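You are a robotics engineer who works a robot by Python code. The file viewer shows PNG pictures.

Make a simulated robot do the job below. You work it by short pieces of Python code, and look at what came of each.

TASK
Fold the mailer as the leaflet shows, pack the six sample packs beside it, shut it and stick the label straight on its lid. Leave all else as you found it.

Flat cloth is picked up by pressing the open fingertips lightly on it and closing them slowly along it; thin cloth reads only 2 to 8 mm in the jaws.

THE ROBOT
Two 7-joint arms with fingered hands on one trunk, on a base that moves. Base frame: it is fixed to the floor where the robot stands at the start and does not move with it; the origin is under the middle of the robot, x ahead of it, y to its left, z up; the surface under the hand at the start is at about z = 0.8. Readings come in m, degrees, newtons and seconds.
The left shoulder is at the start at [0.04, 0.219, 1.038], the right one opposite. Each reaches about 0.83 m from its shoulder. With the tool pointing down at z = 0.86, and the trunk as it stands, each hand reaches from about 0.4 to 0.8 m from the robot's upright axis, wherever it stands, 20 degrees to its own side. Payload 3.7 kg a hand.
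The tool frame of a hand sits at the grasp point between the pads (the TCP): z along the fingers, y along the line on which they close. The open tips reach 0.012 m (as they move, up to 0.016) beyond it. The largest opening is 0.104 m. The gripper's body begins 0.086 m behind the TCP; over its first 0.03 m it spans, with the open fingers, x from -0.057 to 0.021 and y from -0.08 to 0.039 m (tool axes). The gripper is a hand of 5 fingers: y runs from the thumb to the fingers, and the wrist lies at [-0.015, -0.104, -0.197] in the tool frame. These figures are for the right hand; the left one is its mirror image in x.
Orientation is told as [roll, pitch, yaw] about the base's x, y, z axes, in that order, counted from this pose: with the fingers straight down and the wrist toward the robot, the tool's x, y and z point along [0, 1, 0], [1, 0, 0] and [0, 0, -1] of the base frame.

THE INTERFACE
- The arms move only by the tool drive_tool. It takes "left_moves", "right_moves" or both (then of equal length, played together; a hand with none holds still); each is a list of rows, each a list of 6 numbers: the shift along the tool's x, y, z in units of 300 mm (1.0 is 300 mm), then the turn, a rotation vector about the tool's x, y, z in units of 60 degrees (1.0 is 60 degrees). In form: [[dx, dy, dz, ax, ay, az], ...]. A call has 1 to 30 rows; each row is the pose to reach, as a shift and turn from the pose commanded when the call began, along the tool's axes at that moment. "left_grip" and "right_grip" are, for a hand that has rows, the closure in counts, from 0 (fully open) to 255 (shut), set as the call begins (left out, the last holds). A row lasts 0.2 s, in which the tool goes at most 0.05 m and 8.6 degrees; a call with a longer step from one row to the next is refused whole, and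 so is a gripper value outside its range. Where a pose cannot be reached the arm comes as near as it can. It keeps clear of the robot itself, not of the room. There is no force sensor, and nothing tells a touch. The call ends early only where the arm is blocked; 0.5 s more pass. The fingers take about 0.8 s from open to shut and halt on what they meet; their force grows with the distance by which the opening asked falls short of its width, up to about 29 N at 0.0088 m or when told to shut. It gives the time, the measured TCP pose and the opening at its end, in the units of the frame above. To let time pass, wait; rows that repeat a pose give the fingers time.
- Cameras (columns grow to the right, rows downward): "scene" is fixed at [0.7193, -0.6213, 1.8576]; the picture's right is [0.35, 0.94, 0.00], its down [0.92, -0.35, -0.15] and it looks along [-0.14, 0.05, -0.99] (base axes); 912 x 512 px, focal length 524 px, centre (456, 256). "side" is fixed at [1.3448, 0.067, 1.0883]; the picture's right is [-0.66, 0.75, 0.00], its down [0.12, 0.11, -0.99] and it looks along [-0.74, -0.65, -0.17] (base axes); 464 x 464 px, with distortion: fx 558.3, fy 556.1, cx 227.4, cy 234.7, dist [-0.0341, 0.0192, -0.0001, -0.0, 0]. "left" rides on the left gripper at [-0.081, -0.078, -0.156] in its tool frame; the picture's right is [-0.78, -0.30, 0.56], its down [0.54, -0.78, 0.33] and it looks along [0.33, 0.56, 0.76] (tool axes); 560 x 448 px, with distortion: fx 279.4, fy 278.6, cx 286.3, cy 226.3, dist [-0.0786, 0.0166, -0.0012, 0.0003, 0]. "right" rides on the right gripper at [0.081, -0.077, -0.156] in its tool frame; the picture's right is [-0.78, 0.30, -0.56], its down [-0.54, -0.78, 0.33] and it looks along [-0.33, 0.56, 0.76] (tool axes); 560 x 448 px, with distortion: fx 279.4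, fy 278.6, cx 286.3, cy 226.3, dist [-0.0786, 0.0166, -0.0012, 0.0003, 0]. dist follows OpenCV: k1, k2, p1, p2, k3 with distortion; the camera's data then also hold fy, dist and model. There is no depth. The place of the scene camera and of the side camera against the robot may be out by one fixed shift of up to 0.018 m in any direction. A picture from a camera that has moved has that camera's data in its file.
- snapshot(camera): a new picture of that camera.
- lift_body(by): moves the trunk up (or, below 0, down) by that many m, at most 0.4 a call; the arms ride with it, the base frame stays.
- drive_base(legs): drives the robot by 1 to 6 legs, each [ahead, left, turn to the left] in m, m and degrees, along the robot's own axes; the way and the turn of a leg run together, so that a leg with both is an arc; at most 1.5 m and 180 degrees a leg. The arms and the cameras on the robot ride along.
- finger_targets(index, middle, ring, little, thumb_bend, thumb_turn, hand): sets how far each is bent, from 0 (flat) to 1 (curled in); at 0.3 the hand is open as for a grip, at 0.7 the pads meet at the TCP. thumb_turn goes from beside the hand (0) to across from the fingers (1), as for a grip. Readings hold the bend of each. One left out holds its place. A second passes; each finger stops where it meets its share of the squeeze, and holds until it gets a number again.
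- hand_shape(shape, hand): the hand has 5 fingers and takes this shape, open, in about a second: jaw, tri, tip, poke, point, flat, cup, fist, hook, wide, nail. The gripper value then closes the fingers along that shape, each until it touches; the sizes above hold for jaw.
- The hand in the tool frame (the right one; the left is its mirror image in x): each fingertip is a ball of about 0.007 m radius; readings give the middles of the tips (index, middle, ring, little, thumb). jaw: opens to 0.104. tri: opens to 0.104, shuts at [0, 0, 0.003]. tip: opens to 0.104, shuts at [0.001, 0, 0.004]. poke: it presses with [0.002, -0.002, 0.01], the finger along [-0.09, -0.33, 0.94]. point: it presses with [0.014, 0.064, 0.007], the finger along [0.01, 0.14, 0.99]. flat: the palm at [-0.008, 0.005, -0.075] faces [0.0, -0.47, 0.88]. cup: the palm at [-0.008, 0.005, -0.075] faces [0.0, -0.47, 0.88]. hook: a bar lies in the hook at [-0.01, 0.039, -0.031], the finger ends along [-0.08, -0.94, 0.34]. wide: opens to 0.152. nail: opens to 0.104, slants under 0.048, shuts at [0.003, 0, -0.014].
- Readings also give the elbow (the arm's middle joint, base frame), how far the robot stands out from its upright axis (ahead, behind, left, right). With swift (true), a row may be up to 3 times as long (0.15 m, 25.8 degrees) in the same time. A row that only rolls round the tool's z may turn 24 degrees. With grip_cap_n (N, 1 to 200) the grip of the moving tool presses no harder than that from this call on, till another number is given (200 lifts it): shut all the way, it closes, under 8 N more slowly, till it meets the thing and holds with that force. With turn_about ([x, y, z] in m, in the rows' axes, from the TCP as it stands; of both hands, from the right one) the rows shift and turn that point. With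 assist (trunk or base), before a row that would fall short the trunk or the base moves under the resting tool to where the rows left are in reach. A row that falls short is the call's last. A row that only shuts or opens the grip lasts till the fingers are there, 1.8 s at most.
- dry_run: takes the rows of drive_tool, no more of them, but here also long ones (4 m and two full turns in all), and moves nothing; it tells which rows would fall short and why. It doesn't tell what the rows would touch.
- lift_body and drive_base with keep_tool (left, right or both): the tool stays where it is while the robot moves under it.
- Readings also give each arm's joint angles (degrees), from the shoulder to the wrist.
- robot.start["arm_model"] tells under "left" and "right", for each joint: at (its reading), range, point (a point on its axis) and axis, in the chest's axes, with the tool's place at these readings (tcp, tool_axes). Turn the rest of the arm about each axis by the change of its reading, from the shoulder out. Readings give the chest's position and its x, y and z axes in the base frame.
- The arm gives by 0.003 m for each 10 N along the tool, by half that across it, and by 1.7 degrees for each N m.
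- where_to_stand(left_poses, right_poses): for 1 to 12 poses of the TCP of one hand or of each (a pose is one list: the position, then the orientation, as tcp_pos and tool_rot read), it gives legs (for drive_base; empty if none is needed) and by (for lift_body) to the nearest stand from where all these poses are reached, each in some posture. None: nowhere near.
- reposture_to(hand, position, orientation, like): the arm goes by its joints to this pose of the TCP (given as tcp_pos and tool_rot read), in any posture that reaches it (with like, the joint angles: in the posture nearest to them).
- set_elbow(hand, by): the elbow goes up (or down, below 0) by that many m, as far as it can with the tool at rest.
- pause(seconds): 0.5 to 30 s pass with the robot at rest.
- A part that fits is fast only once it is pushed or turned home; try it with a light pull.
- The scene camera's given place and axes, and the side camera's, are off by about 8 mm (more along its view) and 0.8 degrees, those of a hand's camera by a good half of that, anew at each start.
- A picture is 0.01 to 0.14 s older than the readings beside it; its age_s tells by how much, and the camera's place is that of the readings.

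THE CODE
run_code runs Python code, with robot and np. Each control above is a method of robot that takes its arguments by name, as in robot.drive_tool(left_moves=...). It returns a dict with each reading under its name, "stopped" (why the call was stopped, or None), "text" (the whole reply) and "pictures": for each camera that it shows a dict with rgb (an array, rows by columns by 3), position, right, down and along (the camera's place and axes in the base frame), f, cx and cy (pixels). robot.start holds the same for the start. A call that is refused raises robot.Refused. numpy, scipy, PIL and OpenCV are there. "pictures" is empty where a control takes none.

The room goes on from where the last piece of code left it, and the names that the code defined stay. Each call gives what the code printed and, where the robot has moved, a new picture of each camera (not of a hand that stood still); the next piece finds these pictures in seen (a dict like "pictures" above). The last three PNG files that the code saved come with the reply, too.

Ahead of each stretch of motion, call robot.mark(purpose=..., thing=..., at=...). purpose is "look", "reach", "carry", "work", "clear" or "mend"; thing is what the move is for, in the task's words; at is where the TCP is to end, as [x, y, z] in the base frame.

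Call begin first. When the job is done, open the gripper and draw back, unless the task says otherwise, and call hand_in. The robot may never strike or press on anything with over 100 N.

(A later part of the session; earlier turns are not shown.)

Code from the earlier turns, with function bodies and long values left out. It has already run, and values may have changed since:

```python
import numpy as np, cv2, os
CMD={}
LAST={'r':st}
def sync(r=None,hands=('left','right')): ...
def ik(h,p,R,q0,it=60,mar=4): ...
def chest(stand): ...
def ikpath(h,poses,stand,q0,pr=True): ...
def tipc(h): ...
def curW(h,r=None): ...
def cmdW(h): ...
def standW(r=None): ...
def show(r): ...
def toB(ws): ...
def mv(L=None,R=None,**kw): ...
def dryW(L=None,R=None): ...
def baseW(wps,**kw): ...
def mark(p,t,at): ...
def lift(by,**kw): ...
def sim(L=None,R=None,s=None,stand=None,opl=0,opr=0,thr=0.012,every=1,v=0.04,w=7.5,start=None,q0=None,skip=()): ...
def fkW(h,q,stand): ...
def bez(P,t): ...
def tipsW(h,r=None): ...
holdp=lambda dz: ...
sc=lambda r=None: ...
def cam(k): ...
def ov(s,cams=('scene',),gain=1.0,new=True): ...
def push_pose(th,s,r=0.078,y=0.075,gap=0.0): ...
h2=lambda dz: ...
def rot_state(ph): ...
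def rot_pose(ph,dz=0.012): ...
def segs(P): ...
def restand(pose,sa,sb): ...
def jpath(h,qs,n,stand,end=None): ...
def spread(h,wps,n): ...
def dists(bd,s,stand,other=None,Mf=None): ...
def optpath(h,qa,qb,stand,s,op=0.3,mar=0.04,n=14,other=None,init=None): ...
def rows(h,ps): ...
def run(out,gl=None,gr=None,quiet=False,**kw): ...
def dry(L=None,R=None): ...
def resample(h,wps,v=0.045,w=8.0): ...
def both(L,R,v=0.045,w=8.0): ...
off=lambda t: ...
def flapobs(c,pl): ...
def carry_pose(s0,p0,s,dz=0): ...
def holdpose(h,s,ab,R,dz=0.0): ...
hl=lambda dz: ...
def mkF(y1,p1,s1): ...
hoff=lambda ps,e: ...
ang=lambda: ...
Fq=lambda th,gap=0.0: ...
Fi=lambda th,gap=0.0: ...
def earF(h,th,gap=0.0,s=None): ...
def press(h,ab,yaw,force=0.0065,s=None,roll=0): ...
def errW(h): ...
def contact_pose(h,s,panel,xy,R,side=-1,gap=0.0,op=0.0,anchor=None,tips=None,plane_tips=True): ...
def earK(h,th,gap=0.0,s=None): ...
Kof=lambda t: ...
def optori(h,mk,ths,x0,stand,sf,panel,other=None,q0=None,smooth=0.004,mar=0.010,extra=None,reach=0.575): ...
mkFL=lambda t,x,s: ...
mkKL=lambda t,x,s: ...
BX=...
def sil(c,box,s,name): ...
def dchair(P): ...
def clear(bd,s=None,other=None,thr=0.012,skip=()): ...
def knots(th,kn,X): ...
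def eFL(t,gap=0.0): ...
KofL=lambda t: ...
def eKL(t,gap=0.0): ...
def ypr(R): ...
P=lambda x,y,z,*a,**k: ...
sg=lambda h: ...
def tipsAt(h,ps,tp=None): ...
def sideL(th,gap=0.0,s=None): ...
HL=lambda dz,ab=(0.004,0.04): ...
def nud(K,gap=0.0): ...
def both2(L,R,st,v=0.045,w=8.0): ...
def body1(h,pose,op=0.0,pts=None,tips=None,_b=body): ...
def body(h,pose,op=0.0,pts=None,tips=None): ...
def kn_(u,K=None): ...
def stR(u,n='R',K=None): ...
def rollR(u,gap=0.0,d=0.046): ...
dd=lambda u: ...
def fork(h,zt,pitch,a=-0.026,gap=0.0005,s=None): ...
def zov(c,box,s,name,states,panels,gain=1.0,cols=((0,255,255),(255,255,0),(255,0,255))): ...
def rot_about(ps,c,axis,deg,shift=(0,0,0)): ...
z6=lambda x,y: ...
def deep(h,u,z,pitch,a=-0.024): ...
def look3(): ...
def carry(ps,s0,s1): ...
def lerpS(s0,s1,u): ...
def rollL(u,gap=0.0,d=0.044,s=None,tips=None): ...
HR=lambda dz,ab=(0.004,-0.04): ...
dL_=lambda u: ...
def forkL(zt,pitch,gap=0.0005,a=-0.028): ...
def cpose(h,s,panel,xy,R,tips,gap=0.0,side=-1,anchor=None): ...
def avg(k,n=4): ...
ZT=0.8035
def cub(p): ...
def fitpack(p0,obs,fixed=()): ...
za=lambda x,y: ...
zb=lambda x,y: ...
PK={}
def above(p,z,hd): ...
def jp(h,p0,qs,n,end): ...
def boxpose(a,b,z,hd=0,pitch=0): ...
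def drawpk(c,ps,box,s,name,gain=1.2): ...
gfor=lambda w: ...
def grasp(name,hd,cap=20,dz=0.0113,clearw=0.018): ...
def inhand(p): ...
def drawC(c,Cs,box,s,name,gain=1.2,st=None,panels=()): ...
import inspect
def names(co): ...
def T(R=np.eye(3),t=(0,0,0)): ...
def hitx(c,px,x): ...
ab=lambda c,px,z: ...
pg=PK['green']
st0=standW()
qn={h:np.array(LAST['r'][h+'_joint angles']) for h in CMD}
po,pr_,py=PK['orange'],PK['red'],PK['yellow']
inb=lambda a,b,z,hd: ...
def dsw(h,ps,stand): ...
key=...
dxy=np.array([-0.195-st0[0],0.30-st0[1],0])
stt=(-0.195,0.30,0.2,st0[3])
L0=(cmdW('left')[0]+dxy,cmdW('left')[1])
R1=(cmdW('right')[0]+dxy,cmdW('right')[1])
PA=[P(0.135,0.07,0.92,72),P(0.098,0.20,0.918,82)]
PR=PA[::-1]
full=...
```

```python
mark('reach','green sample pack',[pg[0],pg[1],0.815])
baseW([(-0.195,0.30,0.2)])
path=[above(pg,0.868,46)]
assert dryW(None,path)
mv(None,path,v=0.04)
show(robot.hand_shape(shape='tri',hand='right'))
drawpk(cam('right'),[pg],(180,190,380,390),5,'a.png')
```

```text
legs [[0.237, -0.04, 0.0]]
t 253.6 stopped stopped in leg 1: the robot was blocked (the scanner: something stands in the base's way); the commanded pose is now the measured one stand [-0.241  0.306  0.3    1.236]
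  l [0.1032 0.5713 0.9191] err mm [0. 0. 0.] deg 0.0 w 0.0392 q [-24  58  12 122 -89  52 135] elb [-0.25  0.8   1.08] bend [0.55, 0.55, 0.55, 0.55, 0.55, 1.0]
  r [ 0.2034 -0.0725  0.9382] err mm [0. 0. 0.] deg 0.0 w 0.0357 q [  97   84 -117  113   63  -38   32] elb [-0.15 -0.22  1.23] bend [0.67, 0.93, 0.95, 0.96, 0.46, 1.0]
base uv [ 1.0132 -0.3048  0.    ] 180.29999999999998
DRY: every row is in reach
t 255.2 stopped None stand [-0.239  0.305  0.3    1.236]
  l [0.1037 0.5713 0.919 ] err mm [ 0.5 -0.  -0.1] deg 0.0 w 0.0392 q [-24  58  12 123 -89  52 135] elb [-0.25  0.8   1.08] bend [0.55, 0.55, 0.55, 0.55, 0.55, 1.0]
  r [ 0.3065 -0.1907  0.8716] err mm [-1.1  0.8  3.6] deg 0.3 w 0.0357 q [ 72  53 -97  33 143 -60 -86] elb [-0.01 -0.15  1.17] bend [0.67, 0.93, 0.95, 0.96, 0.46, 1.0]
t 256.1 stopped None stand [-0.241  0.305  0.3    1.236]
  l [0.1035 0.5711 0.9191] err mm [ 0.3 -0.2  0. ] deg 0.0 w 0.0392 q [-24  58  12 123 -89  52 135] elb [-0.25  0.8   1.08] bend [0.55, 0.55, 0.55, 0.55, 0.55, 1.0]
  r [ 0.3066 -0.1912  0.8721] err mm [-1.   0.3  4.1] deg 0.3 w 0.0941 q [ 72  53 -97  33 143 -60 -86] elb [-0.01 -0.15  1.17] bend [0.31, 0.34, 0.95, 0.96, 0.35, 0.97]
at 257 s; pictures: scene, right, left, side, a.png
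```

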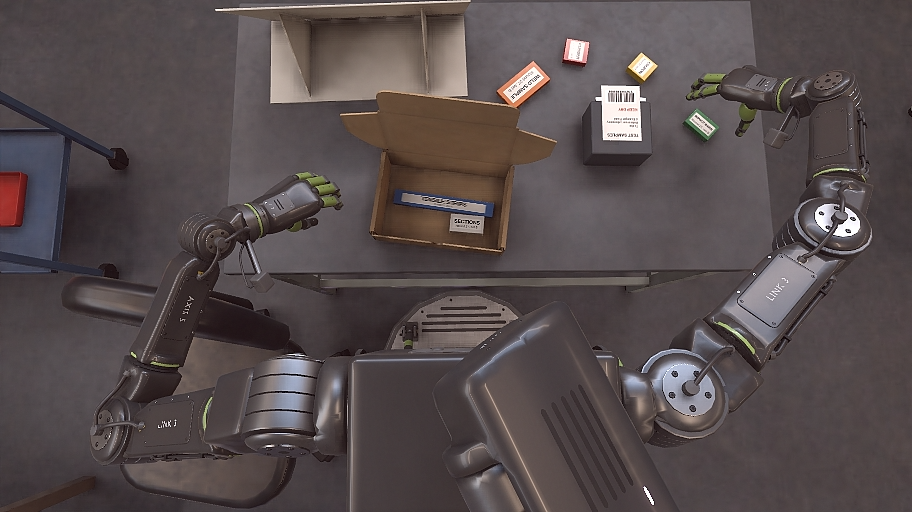

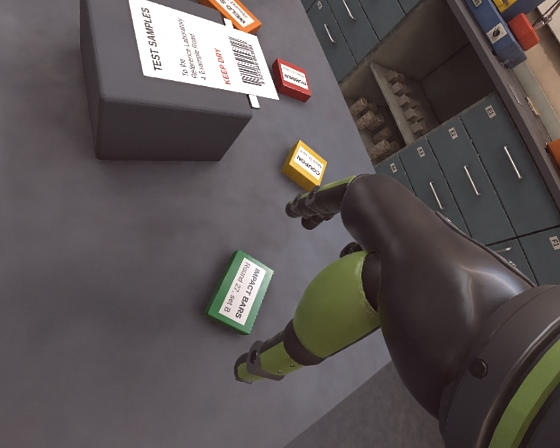

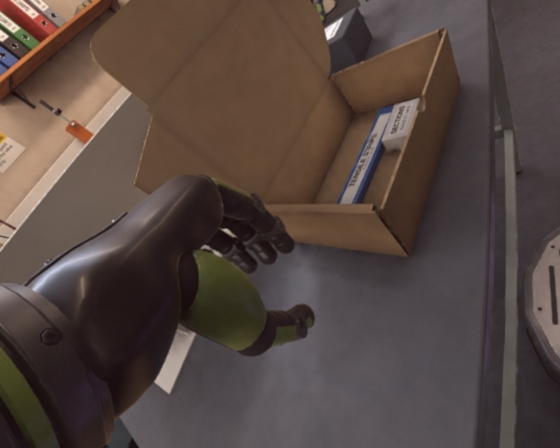

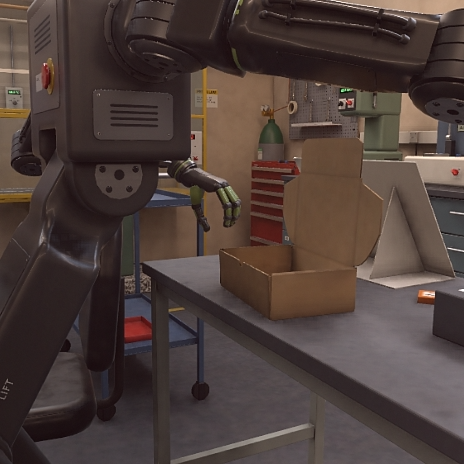

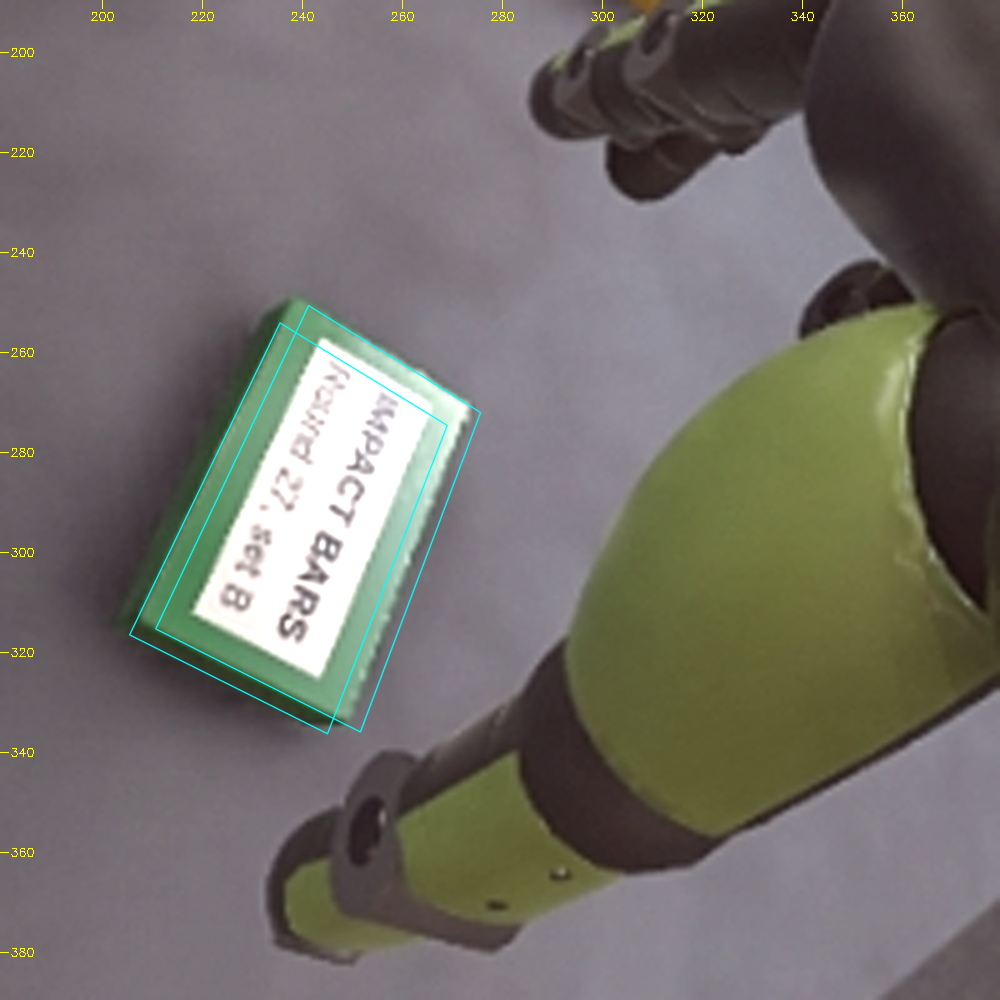

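```python
st0=standW();qn={h:np.array(LAST['r'][h+'_joint angles']) for h in CMD}
for z_ in (1.236,1.18,1.14,1.10):
    s_=tuple(st0[:3])+(z_,)
    (q_,e_,pt),=ikpath('left',[curW('left')],s_,qn['left'],False)
    print(z_,{k_:round(float(dsw('right',p_,s_)),3) for k_,p_ in key.items()},q_.round(),clear(body('left',curW('left'),0.04,pt),BX,None,0.03))
print(dryW(None,[above(pg,0.812,46)]))
cr=cam('right')
pg2=fitpack(pg,[(cr,'t',(238.5,248.5)),(cr,'t',(274.5,271)),(cr,'t',(249,334)),(cr,'t',(208,313)),(cr,'b',(230,254)),(cr,'b',(202.5,314))])
```

```text
1.236 {'g46': 0.619, 'o40': 0.575, 'r_11': 0.613, 'r79': 0.718, 'y46': 0.666, 'y_44': 0.604, 'p80': 0.32, 'p45': 0.275, 'p0': 0.258, 'b82': 0.435, 'b0': 0.44} [-23.  58.  10. 122. -89.  52. 136.] 
1.18 {'g46': 0.601, 'o40': 0.556, 'r_11': 0.595, 'r79': 0.703, 'y46': 0.649, 'y_44': 0.586, 'p80': 0.303, 'p45': 0.255, 'p0': 0.238, 'b82': 0.409, 'b0': 0.416} [-23.  63.  18. 127. -85.  55. 143.] 
1.14 {'g46': 0.591, 'o40': 0.545, 'r_11': 0.585, 'r79': 0.694, 'y46': 0.639, 'y_44': 0.575, 'p80': 0.298, 'p45': 0.248, 'p0': 0.23, 'b82': 0.395, 'b0': 0.403} [-24.  67.  24. 129. -81.  57. 148.] 
1.1 {'g46': 0.583, 'o40': 0.537, 'r_11': 0.577, 'r79': 0.688, 'y46': 0.633, 'y_44': 0.568, 'p80': 0.297, 'p45': 0.248, 'p0': 0.229, 'b82': 0.384, 'b0': 0.393} [-33.  76.  37. 130. -74.  53. 150.] 
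DRY: right hand would fall short: row 1 (row 1: joint 4 at its end (1 is at the shoulder); short by 0.01 m and 0.0 degrees; the last pose is in reach with the trunk moved by -0.05 m; with assist the robot looks for a place from which the rows are in reach)
False
[ 0.3039 -0.1896 45.9773  0.0594  0.0389  0.0163] [0.5 0.7 0.9 0.3 1.  1.4]
at 259 s; pictures: scene, side
```

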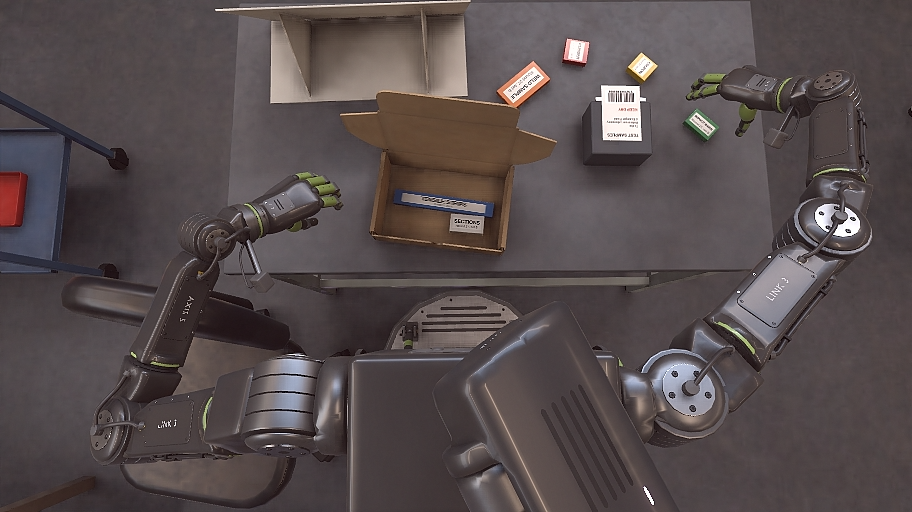

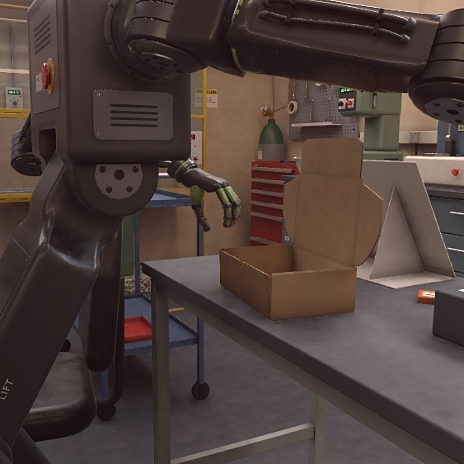

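```python
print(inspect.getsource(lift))
show(robot.lift_body(by=-0.09,keep_tool='both'))
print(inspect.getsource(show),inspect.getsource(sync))
```

```text
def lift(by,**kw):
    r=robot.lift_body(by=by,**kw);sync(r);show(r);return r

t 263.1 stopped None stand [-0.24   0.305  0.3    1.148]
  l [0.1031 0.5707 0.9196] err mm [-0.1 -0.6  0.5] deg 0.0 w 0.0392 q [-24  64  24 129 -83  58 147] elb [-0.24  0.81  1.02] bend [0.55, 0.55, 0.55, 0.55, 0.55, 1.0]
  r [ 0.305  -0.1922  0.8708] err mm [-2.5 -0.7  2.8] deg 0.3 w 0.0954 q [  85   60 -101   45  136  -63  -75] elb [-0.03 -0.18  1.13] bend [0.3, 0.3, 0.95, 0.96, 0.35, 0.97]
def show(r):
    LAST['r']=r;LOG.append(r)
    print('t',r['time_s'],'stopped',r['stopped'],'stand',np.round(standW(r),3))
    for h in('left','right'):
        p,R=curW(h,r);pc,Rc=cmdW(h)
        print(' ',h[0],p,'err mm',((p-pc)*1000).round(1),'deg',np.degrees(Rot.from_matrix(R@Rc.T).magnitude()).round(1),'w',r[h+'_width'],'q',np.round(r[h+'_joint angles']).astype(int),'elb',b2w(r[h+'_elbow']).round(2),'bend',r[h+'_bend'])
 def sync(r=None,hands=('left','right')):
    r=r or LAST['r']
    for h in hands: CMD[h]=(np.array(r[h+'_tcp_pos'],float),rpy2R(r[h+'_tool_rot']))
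at 263 s; pictures: scene, side
```

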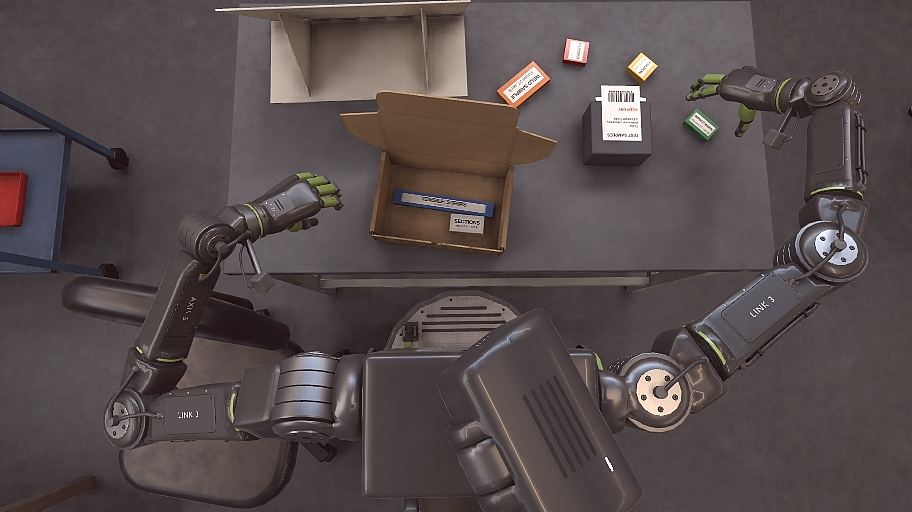

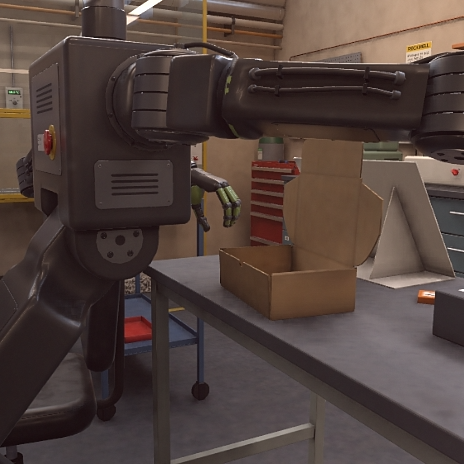

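```python
pg2=fitpack(np.r_[pg[:5],0.0135],[(cr,'t',(238.5,248.5)),(cr,'t',(274.5,271)),(cr,'t',(249,334)),(cr,'t',(208,313)),(cr,'b',(230,254)),(cr,'b',(202.5,314))],fixed=(5,))
def pick(name,p,hd,wid,dz=0.0108,lift_=0.018,cap=200):
    g_=hoff(above(p,ZT+dz,hd),errW('right'))
    mark('reach',name+' sample pack',g_[0])
    mv(None,[(g_[0]+[0,0,0.018],g_[1])],v=0.025,gr=gfor(wid+0.02),quiet=True)
    g_=hoff(above(p,ZT+dz,hd),errW('right'))
    mv(None,[g_],v=0.01,quiet=True);print('tips',tipsW('right')[[0,1,4]].round(4).tolist(),errW('right').round(4))
    mv(None,[g_],gr=255,grip_cap_n=cap,quiet=True);print('tips',tipsW('right')[[0,1,4]].round(4).tolist(),LAST['r']['right_width'])
    mark('carry',name+' sample pack',boxpose(0,0.04,0.83)[0])
    mv(None,[(g_[0]+[0,0,lift_],g_[1])],v=0.007);print('tips',tipsW('right')[[0,1,4]].round(4).tolist())
    return g_
assert dryW(None,[above(pg2,0.811,46)])
gg=pick('green',pg2,46,0.0615)
drawpk(cam('right'),[np.r_[pg2,ZT+0.018]],(180,190,380,390),5,'a.png')
```

```text
[ 0.3051 -0.1896 46.0436  0.06    0.0394  0.0135] [0.8 1.  0.7 0.3 2.1 0.5]
DRY: every row is in reach
tips [[0.3327, -0.1496, 0.8129], [0.3455, -0.1626, 0.8121], [0.2719, -0.2255, 0.8139]] [-0.0009  0.0013  0.002 ]
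tips [[0.3233, -0.1583, 0.8119], [0.3357, -0.1711, 0.8121], [0.2818, -0.215, 0.8122]] 0.0487
t 270.6 stopped None stand [-0.24   0.305  0.3    1.148]
  l [0.1035 0.5712 0.9191] err mm [ 0.3 -0.1  0. ] deg 0.0 w 0.0392 q [-24  64  24 129 -83  58 146] elb [-0.24  0.81  1.02] bend [0.55, 0.55, 0.55, 0.55, 0.55, 1.0]
  r [ 0.3068 -0.19    0.834 ] err mm [0.2 1.7 1.7] deg 0.3 w 0.0486 q [ 78  58 -97  42 136 -61 -78] elb [-0.02 -0.17  1.11] bend [0.49, 0.49, 1.0, 1.0, 0.55, 1.0]
tips [[0.324, -0.1595, 0.8304], [0.3365, -0.1723, 0.8306], [0.2825, -0.2162, 0.8307]]
at 271 s; pictures: scene, right, side, a.png
```

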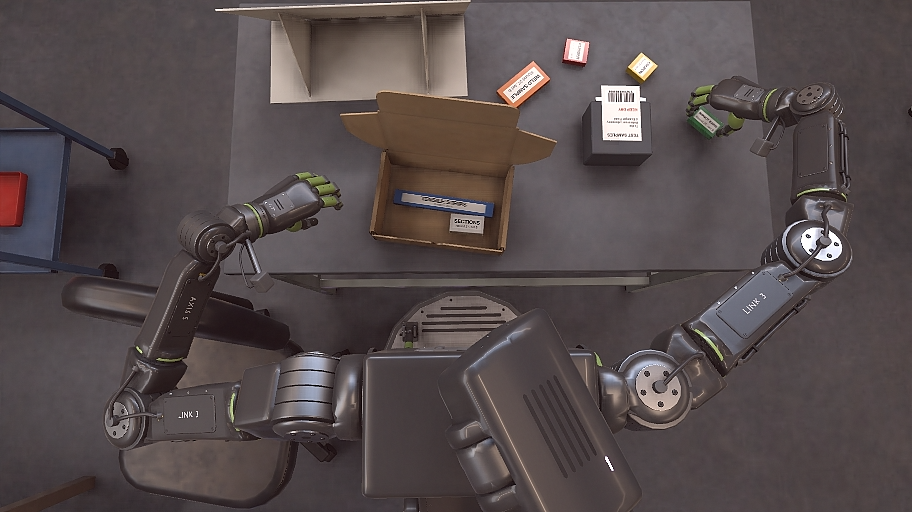

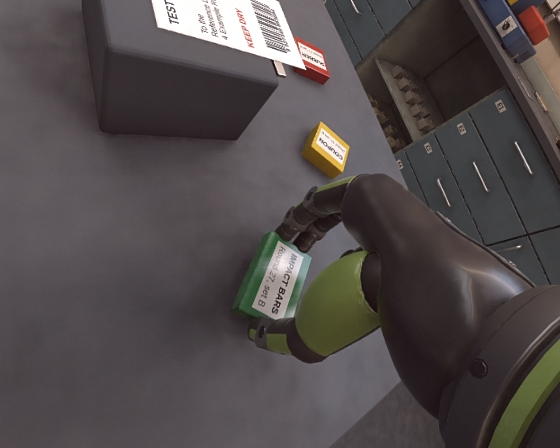

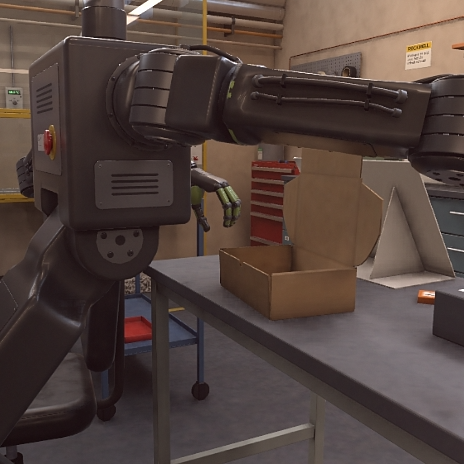

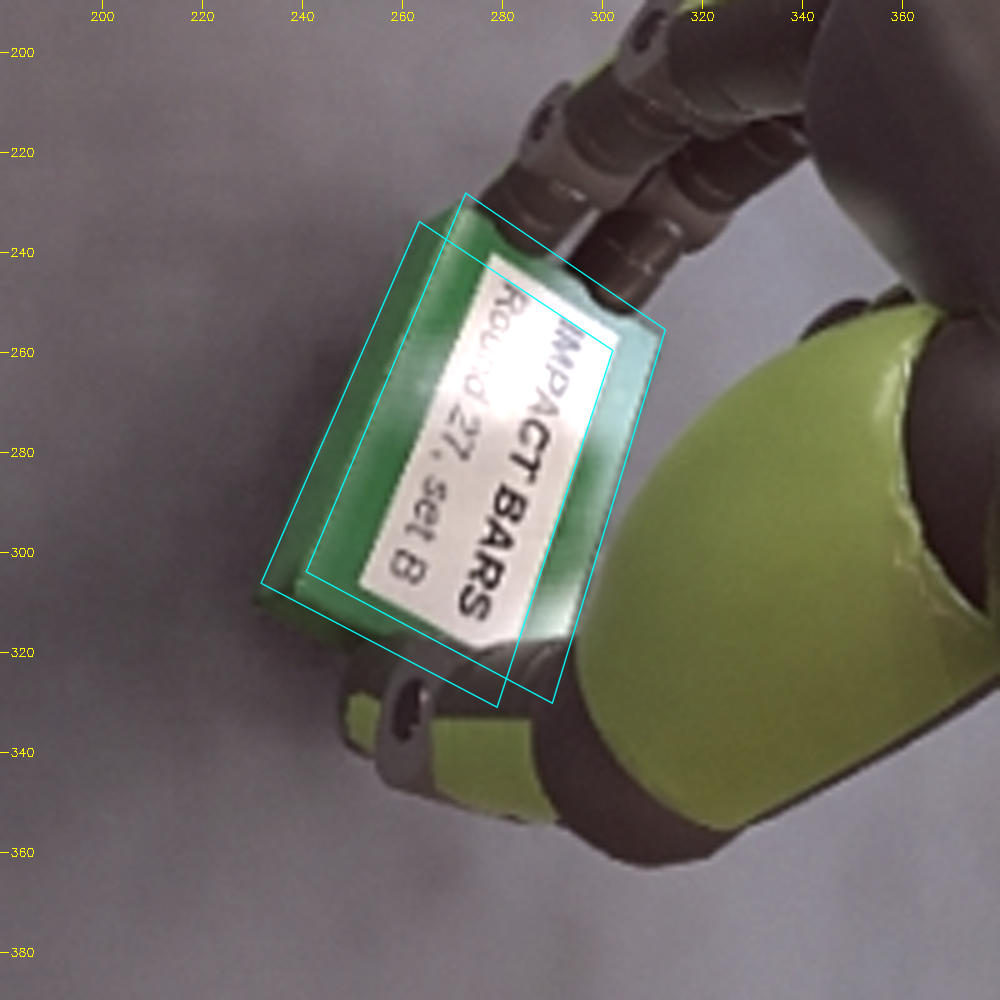

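```python
cs=cam('scene')
pbl=np.r_[boxpose(0.008,0.001,0)[0][:2],ang()+90,0.205,0.0285,0.011,0.806]
pw=np.r_[boxpose(-0.031,-0.054,0)[0][:2],ang()+92,0.069,0.0366,0.019,0.806]
drawC(cs,[cub(pw),cub(pbl)],(360,140,530,260),6,'a.png',gain=1.4,st=BX,panels=['base'])
drawC(cam('left'),[cub(pw),cub(pbl)],(300,40,470,260),5,'b.png',gain=1.4,st=BX,panels=['base'])
PA=[P(0.135,0.07,0.92,72),P(0.098,0.20,0.918,82)];PR=PA[::-1]
e=np.array([0.0003,0.0012,0])
path=[above(pg2,0.87,48),P(0.20,-0.11,0.915,58)]+PA+[hoff(boxpose(-0.031,0.03,0.912,90),e),hoff(boxpose(-0.031,0.043,0.875,90),e),hoff(boxpose(-0.031,0.043,0.835,90),e)]
print(dryW(None,path));q=sim(None,path,s=BX,every=2,opr=0.06,thr=0.02)
```

```text
DRY: every row is in reach
True
0 r [ 0.305 -0.19   0.87 ] [ 81  60 -94  43 132 -66 -76] 
2 r [ 0.253 -0.15   0.893] [ 83  73 -93  70 125 -62 -67] 
4 r [ 0.2   -0.11   0.915] [ 85  82 -91  89 121 -62 -60] 
6 r [ 0.174 -0.038  0.917] [ 84  83 -90 103 116 -59 -52] 
8 r [0.148 0.034 0.919] [ 84  80 -90 115 111 -56 -42] 
10 r [0.126 0.103 0.92 ] [ 83  74 -89 123 104 -53 -32] 
12 r [0.107 0.168 0.919] [ 83  65 -90 128  97 -52 -21] 
14 r [0.1   0.237 0.917] [ 83  52 -90 128  88 -52  -7] 
16 r [0.104 0.312 0.914] [ 83  37 -90 123  80 -52   6] 
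18 r [0.109 0.387 0.912] [ 83  22 -90 114  75 -54  13] 
20 r [0.111 0.4   0.835] [ 73  19 -94 108  65 -49  11] table/tip:20 base/tip:17
at 271 s; pictures: scene, side, a.png, b.png
```

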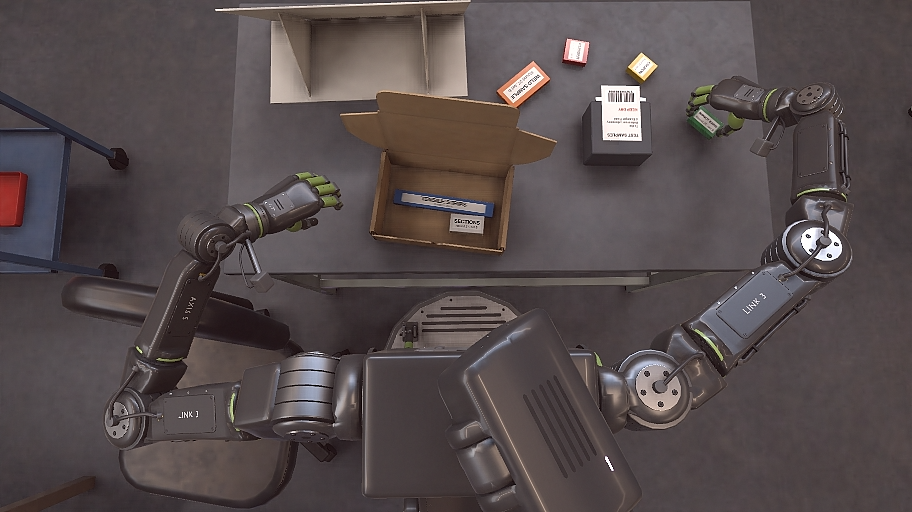

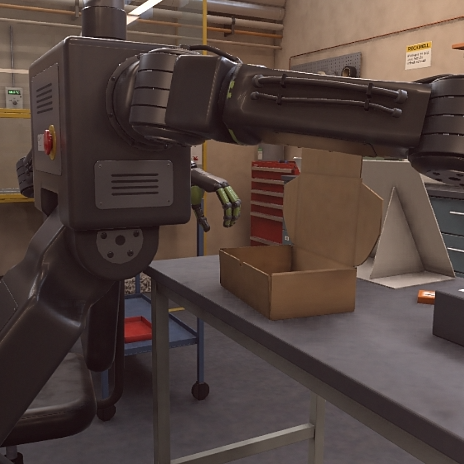

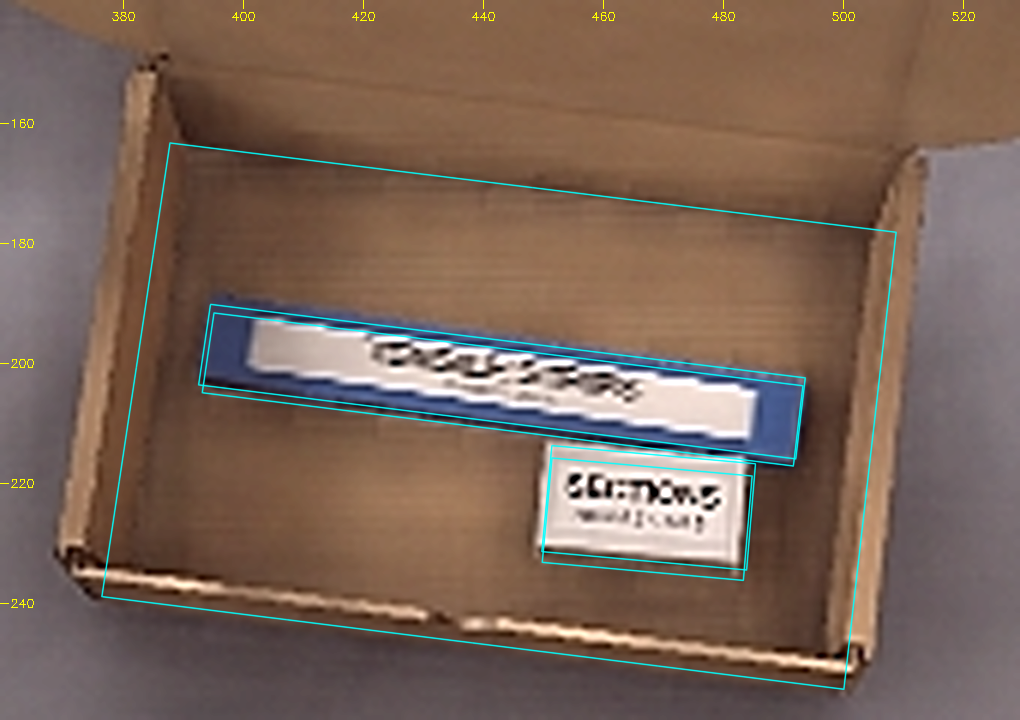

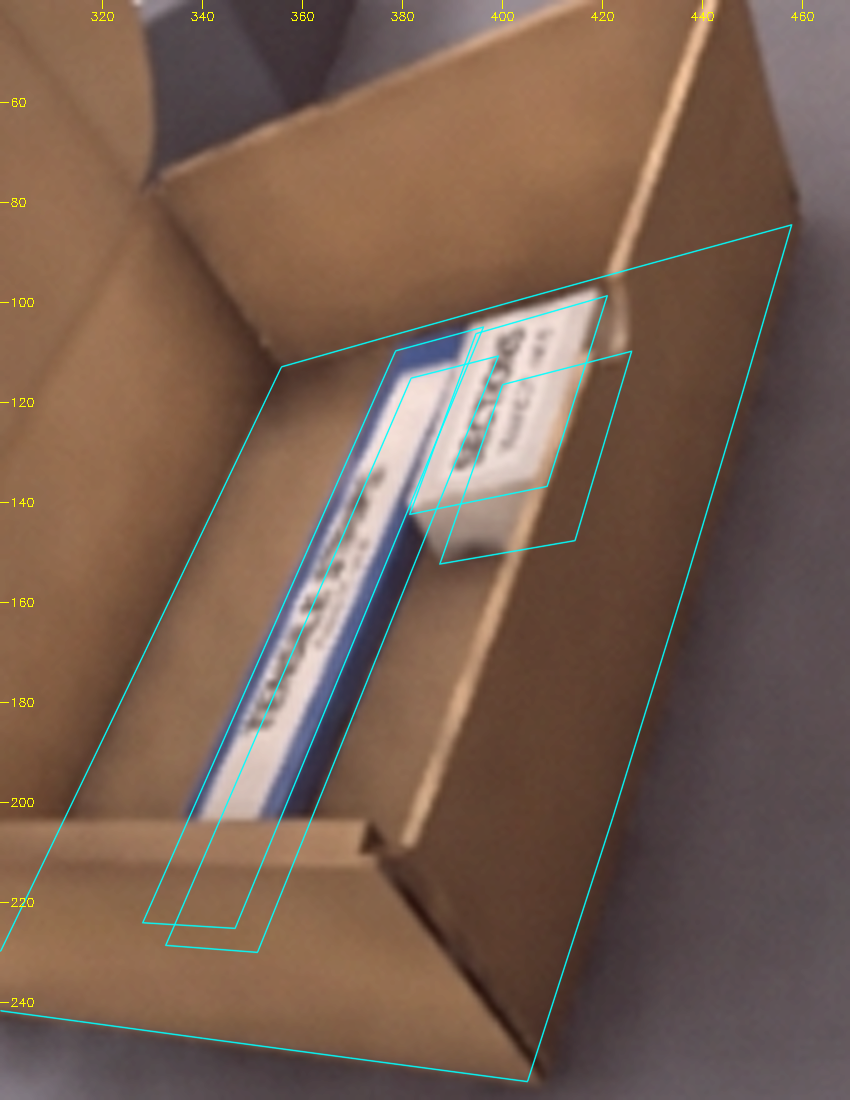

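```python
path=[above(pg2,0.87,48),P(0.20,-0.11,0.915,58)]+PA+[hoff(boxpose(-0.029,0.03,0.912,90),e),hoff(boxpose(-0.029,0.044,0.875,90),e),hoff(boxpose(-0.029,0.044,0.833,90),e)]
mark('carry','green sample pack',boxpose(-0.029,0.044,0.819)[0])
mv(None,path,v=[0.02,0.035,0.04,0.04,0.04,0.025,0.022],quiet=True)
e=errW('right');print(e,LAST['r']['right_width'])
tg=hoff(boxpose(-0.029,0.044,0.8192,90),e)
if LAST['r']['right_width']>0.04: mv(None,[tg],v=0.008)
print(tipsW('right')[[0,1,4]].round(4).tolist())
```

```text
[-0.0012  0.0007  0.    ] 0.0484
t 277.3 stopped None stand [-0.241  0.308  0.3    1.146]
  l [0.1029 0.5721 0.9191] err mm [-0.3  0.8  0. ] deg 0.1 w 0.0392 q [-23  64  25 129 -82  59 147] elb [-0.23  0.81  1.02] bend [0.55, 0.55, 0.55, 0.55, 0.55, 1.0]
  r [0.1132 0.4027 0.8211] err mm [-1.   1.6  1.9] deg 0.1 w 0.0484 q [  85   16 -108  106   68  -36   17] elb [0.11 0.02 1.11] bend [0.49, 0.49, 1.0, 1.0, 0.55, 1.0]
[[0.1101, 0.438, 0.8171], [0.1268, 0.4345, 0.8176], [0.1092, 0.3672, 0.8179]]
at 277 s; pictures: scene, right, side
```

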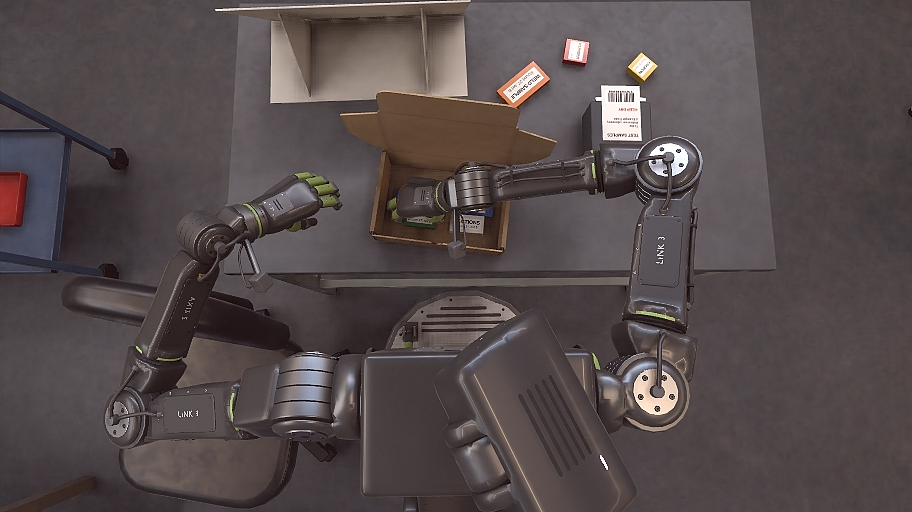

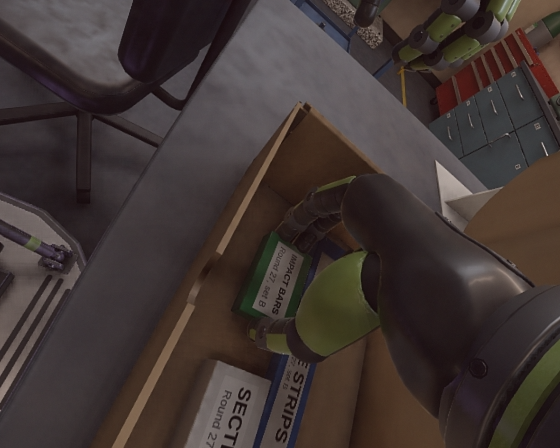

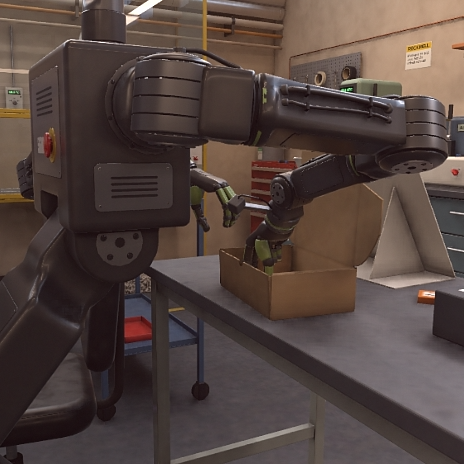

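```python
c0=cmdW('right');dn=(c0[0]+[0,0,-0.002],c0[1])
path=[(c0[0]+[0,0,0.025],c0[1]),boxpose(-0.029,0.035,0.905,90)]+PR+[P(0.29,0.06,0.925,52),above(po,0.868,40)]
ok=dryW(None,path);q=sim(None,path,s=BX,every=2,opr=0.07,thr=0.02)
assert ok
mv(None,[dn],v=0.004,quiet=True)
mark('clear','green sample pack',c0[0]+[0,0,0.085])
mv(None,[dn],gr=gfor(0.068),quiet=True);print(LAST['r']['right_width'],tipsW('right')[[0,1,4]].round(4).tolist())
mark('reach','orange sample pack',[po[0],po[1],0.815])
mv(None,path,v=[0.018,0.04,0.045,0.045,0.045,0.04])
drawpk(cam('right'),[po],(160,190,380,390),5,'a.png')
```

```text
DRY: every row is in reach
0 r [0.114 0.401 0.844] [  87   18 -106  108   71  -38   17] 
2 r [0.112 0.393 0.905] [  93   21 -101  113   79  -43   15] 
4 r [0.106 0.316 0.91 ] [  92   36 -101  122   83  -44    7] 
6 r [0.101 0.239 0.915] [ 92  52 -99 128  91 -46  -8] 
8 r [0.107 0.168 0.919] [ 90  65 -97 128  99 -49 -22] 
10 r [0.126 0.103 0.92 ] [ 88  74 -95 123 106 -53 -33] 
12 r [0.174 0.068 0.921] [ 88  74 -93 113 107 -53 -34] 
14 r [0.251 0.062 0.924] [ 87  64 -91  99 105 -53 -28] 
16 r [0.312 0.084 0.914] [ 86  54 -91  88 100 -50 -20] 
18 r [0.356 0.133 0.891] [ 85  43 -92  79  94 -47 -11] 
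20 r [0.399 0.181 0.868] [ 82  30 -92  65  90 -45  -6] 
0.0681 [[0.111, 0.4445, 0.815], [0.1289, 0.4434, 0.8153], [0.1083, 0.3607, 0.8161]]
t 284.4 stopped None stand [-0.24   0.307  0.3    1.146]
  l [0.1029 0.5718 0.9189] err mm [-0.3  0.5 -0.2] deg 0.1 w 0.0392 q [-24  64  25 130 -82  59 147] elb [-0.23  0.82  1.02] bend [0.55, 0.55, 0.55, 0.55, 0.55, 1.0]
  r [0.3989 0.1822 0.8706] err mm [-0.6  0.9  2.6] deg 0.3 w 0.068 q [  90   29 -107   66  101  -38   -6] elb [ 0.08 -0.05  1.14] bend [0.44, 0.43, 0.95, 0.96, 0.44, 0.99]
at 284 s; pictures: scene, right, side, a.png
```

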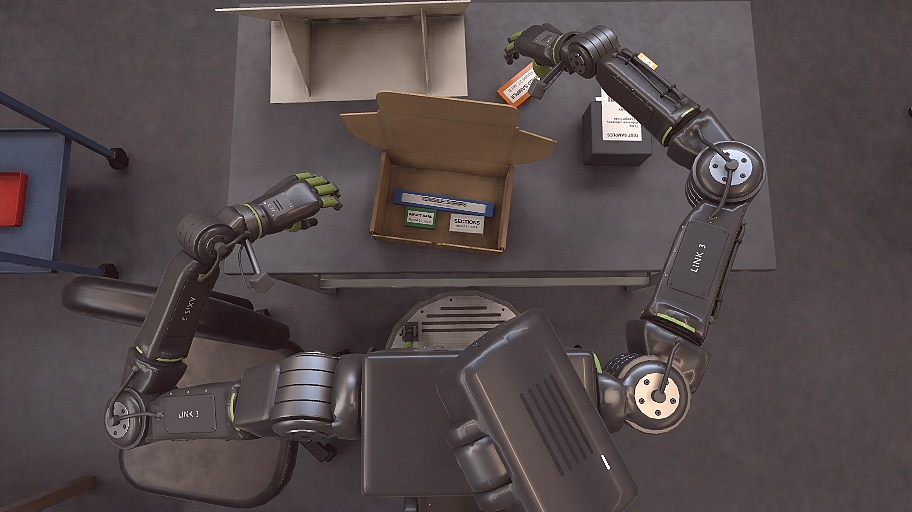

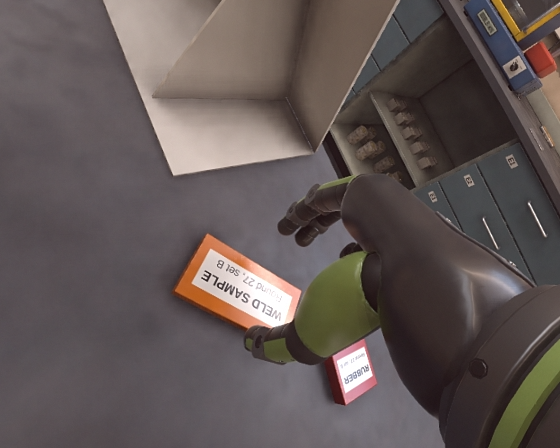

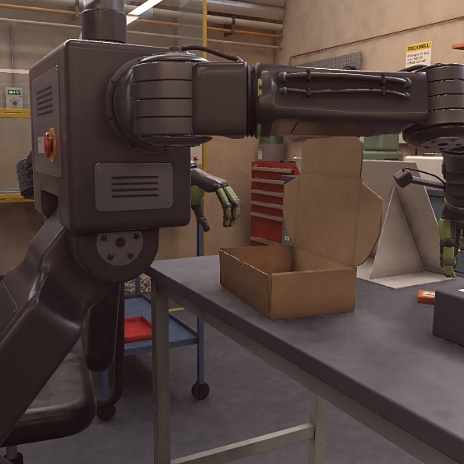

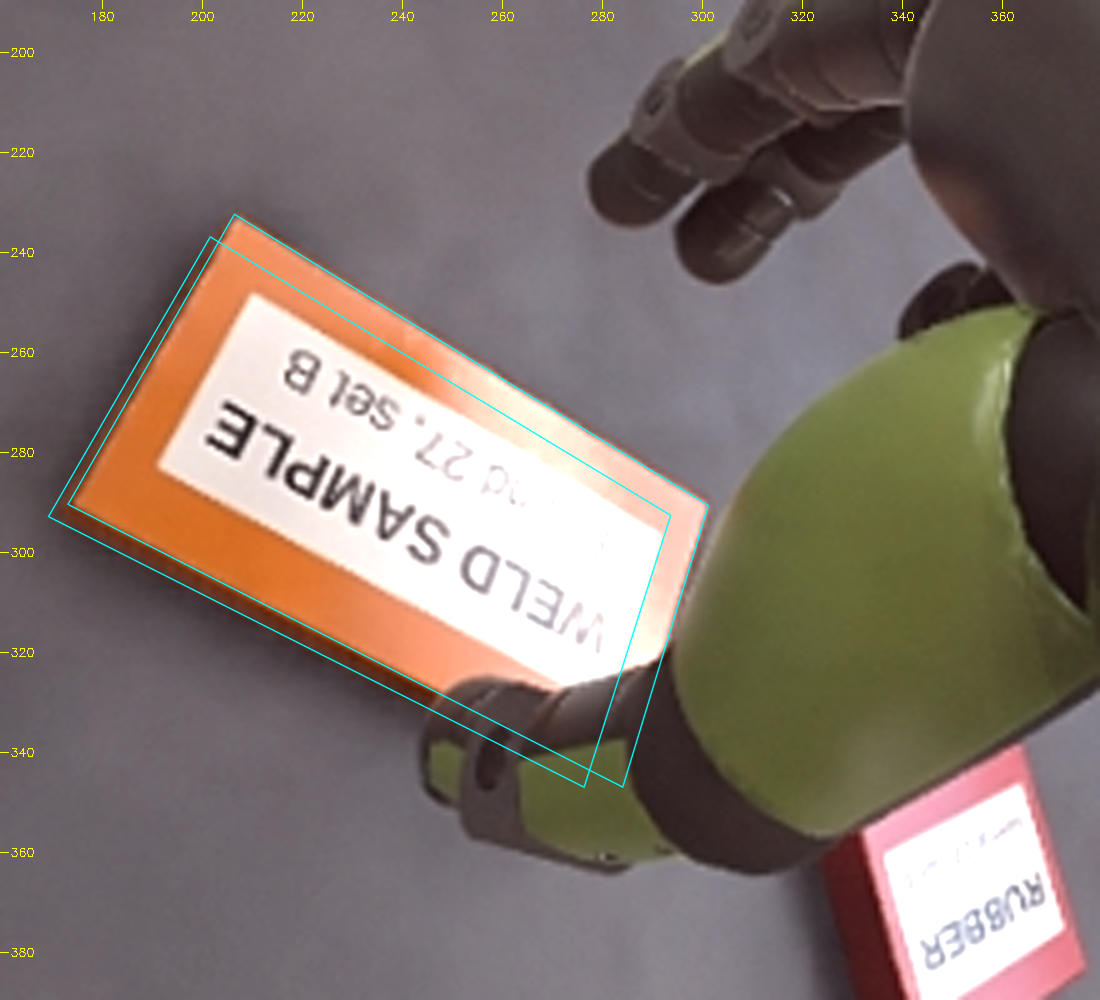

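```python
go=pick('orange',po,40,0.055,dz=0.0113)
drawpk(cam('right'),[np.r_[po[:6],ZT+0.018]],(160,170,380,390),5,'a.png')
```

```text
tips [[0.4301, 0.2172, 0.809], [0.4408, 0.202, 0.8103], [0.3665, 0.1522, 0.8107]] [0.0014 0.0012 0.0014]
tips [[0.4176, 0.2084, 0.8101], [0.4281, 0.1951, 0.8105], [0.3741, 0.1602, 0.8108]] 0.0493
t 288.6 stopped None stand [-0.238  0.306  0.3    1.15 ]
  l [0.104  0.5721 0.9175] err mm [ 0.8  0.8 -1.6] deg 0.1 w 0.0392 q [-24  64  24 129 -83  58 146] elb [-0.24  0.81  1.02] bend [0.55, 0.55, 0.55, 0.55, 0.55, 1.0]
  r [0.3991 0.1801 0.8311] err mm [-1.1  0.1  0.9] deg 0.3 w 0.0421 q [  86   27 -107   63  101  -34   -8] elb [ 0.09 -0.04  1.12] bend [0.51, 0.52, 1.0, 1.0, 0.55, 1.0]
tips [[0.4178, 0.2065, 0.8272], [0.4287, 0.1931, 0.8267], [0.3736, 0.1588, 0.828]]
at 289 s; pictures: scene, right, side, a.png
```

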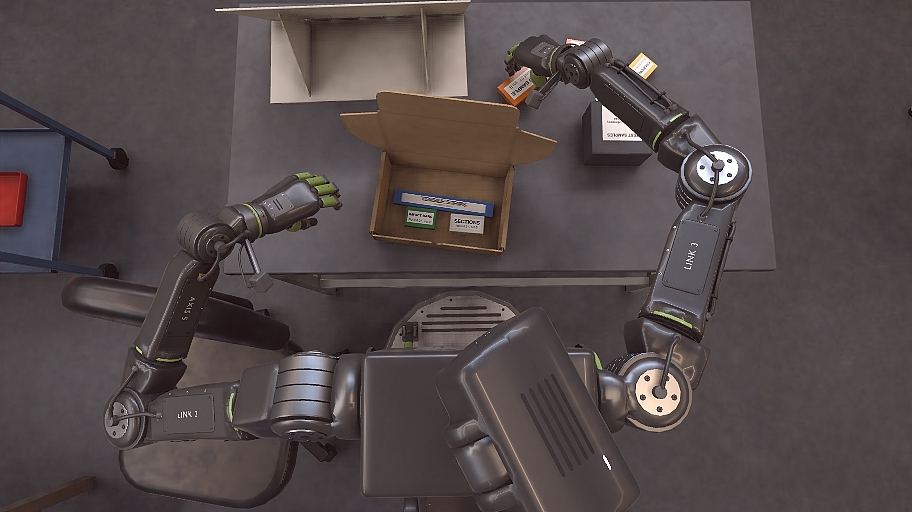

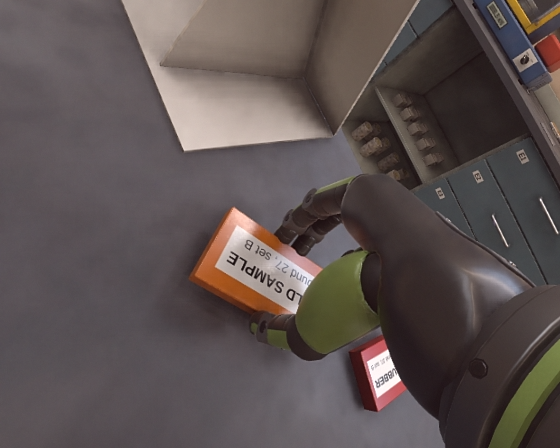

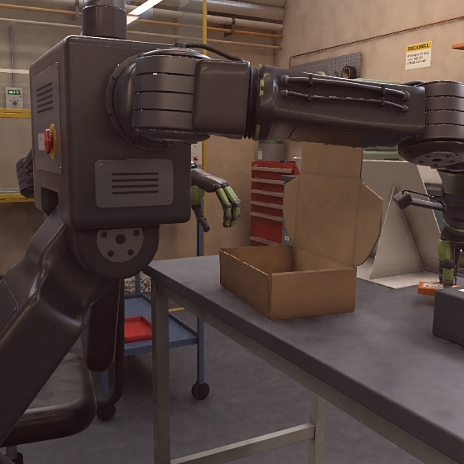

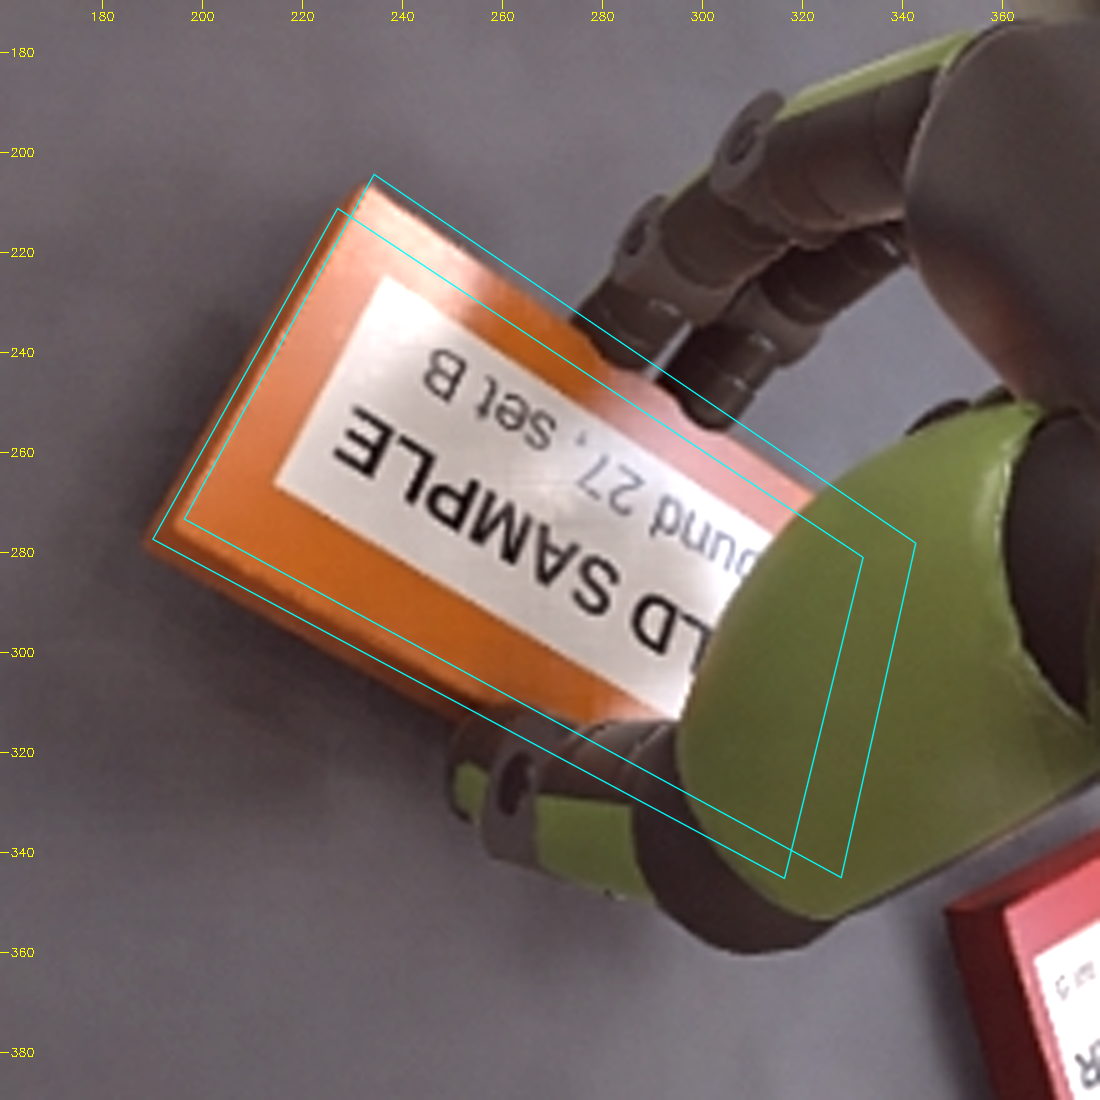

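```python
def place(name,first,a,b,z,wid,hd=90,vs=None):
    e=np.array([-0.0008,0.001,0.0005])
    path=first+PA+[hoff(boxpose(a-0.005,b-0.015,0.914,hd),e),hoff(boxpose(a,b,max(0.885,z+0.035),hd),e),hoff(boxpose(a,b,z+0.012,hd),e)]
    assert dryW(None,path);sim(None,path,s=BX,every=3,opr=wid,thr=0.015)
    mark('carry',name+' sample pack',boxpose(a,b,z)[0])
    mv(None,path,v=(vs or [0.02,0.035])+[0.04,0.04,0.04,0.025,0.02],quiet=True)
    e=errW('right');print(e,LAST['r']['right_width'])
    tg=hoff(boxpose(a,b,z,hd),e)
    if LAST['r']['right_width']>wid-0.02: mv(None,[tg],v=0.007)
    print(tipsW('right')[[0,1,4]].round(4).tolist())
place('orange',[above(po,0.865,40),P(0.31,0.07,0.925,50)],0.002,0.044,0.8295,0.055)
```

```text
DRY: every row is in reach
0 r [0.399 0.181 0.865] [  88   29 -106   66  100  -38   -6] 
3 r [0.332 0.098 0.91 ] [ 91  50 -99  84 102 -45 -18] 
6 r [0.24  0.07  0.923] [ 89  65 -95 102 105 -51 -28] 
9 r [0.135 0.07  0.92 ] [ 86  78 -93 120 108 -54 -37] 
12 r [0.107 0.168 0.919] [ 85  65 -92 128  97 -51 -21] 
15 r [0.114 0.273 0.916] [ 85  44 -92 124  85 -50  -3] 
18 r [0.137 0.382 0.914] [ 84  23 -91 109  80 -52   6] 
21 r [0.145 0.397 0.841] [ 75  20 -94 103  72 -47   4] 
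[-0.0001  0.0015  0.001 ] 0.0001
[[0.1371, 0.4044, 0.8386], [0.1534, 0.4, 0.8392], [0.1443, 0.4014, 0.8408]]
at 294 s; pictures: scene, right, side
```

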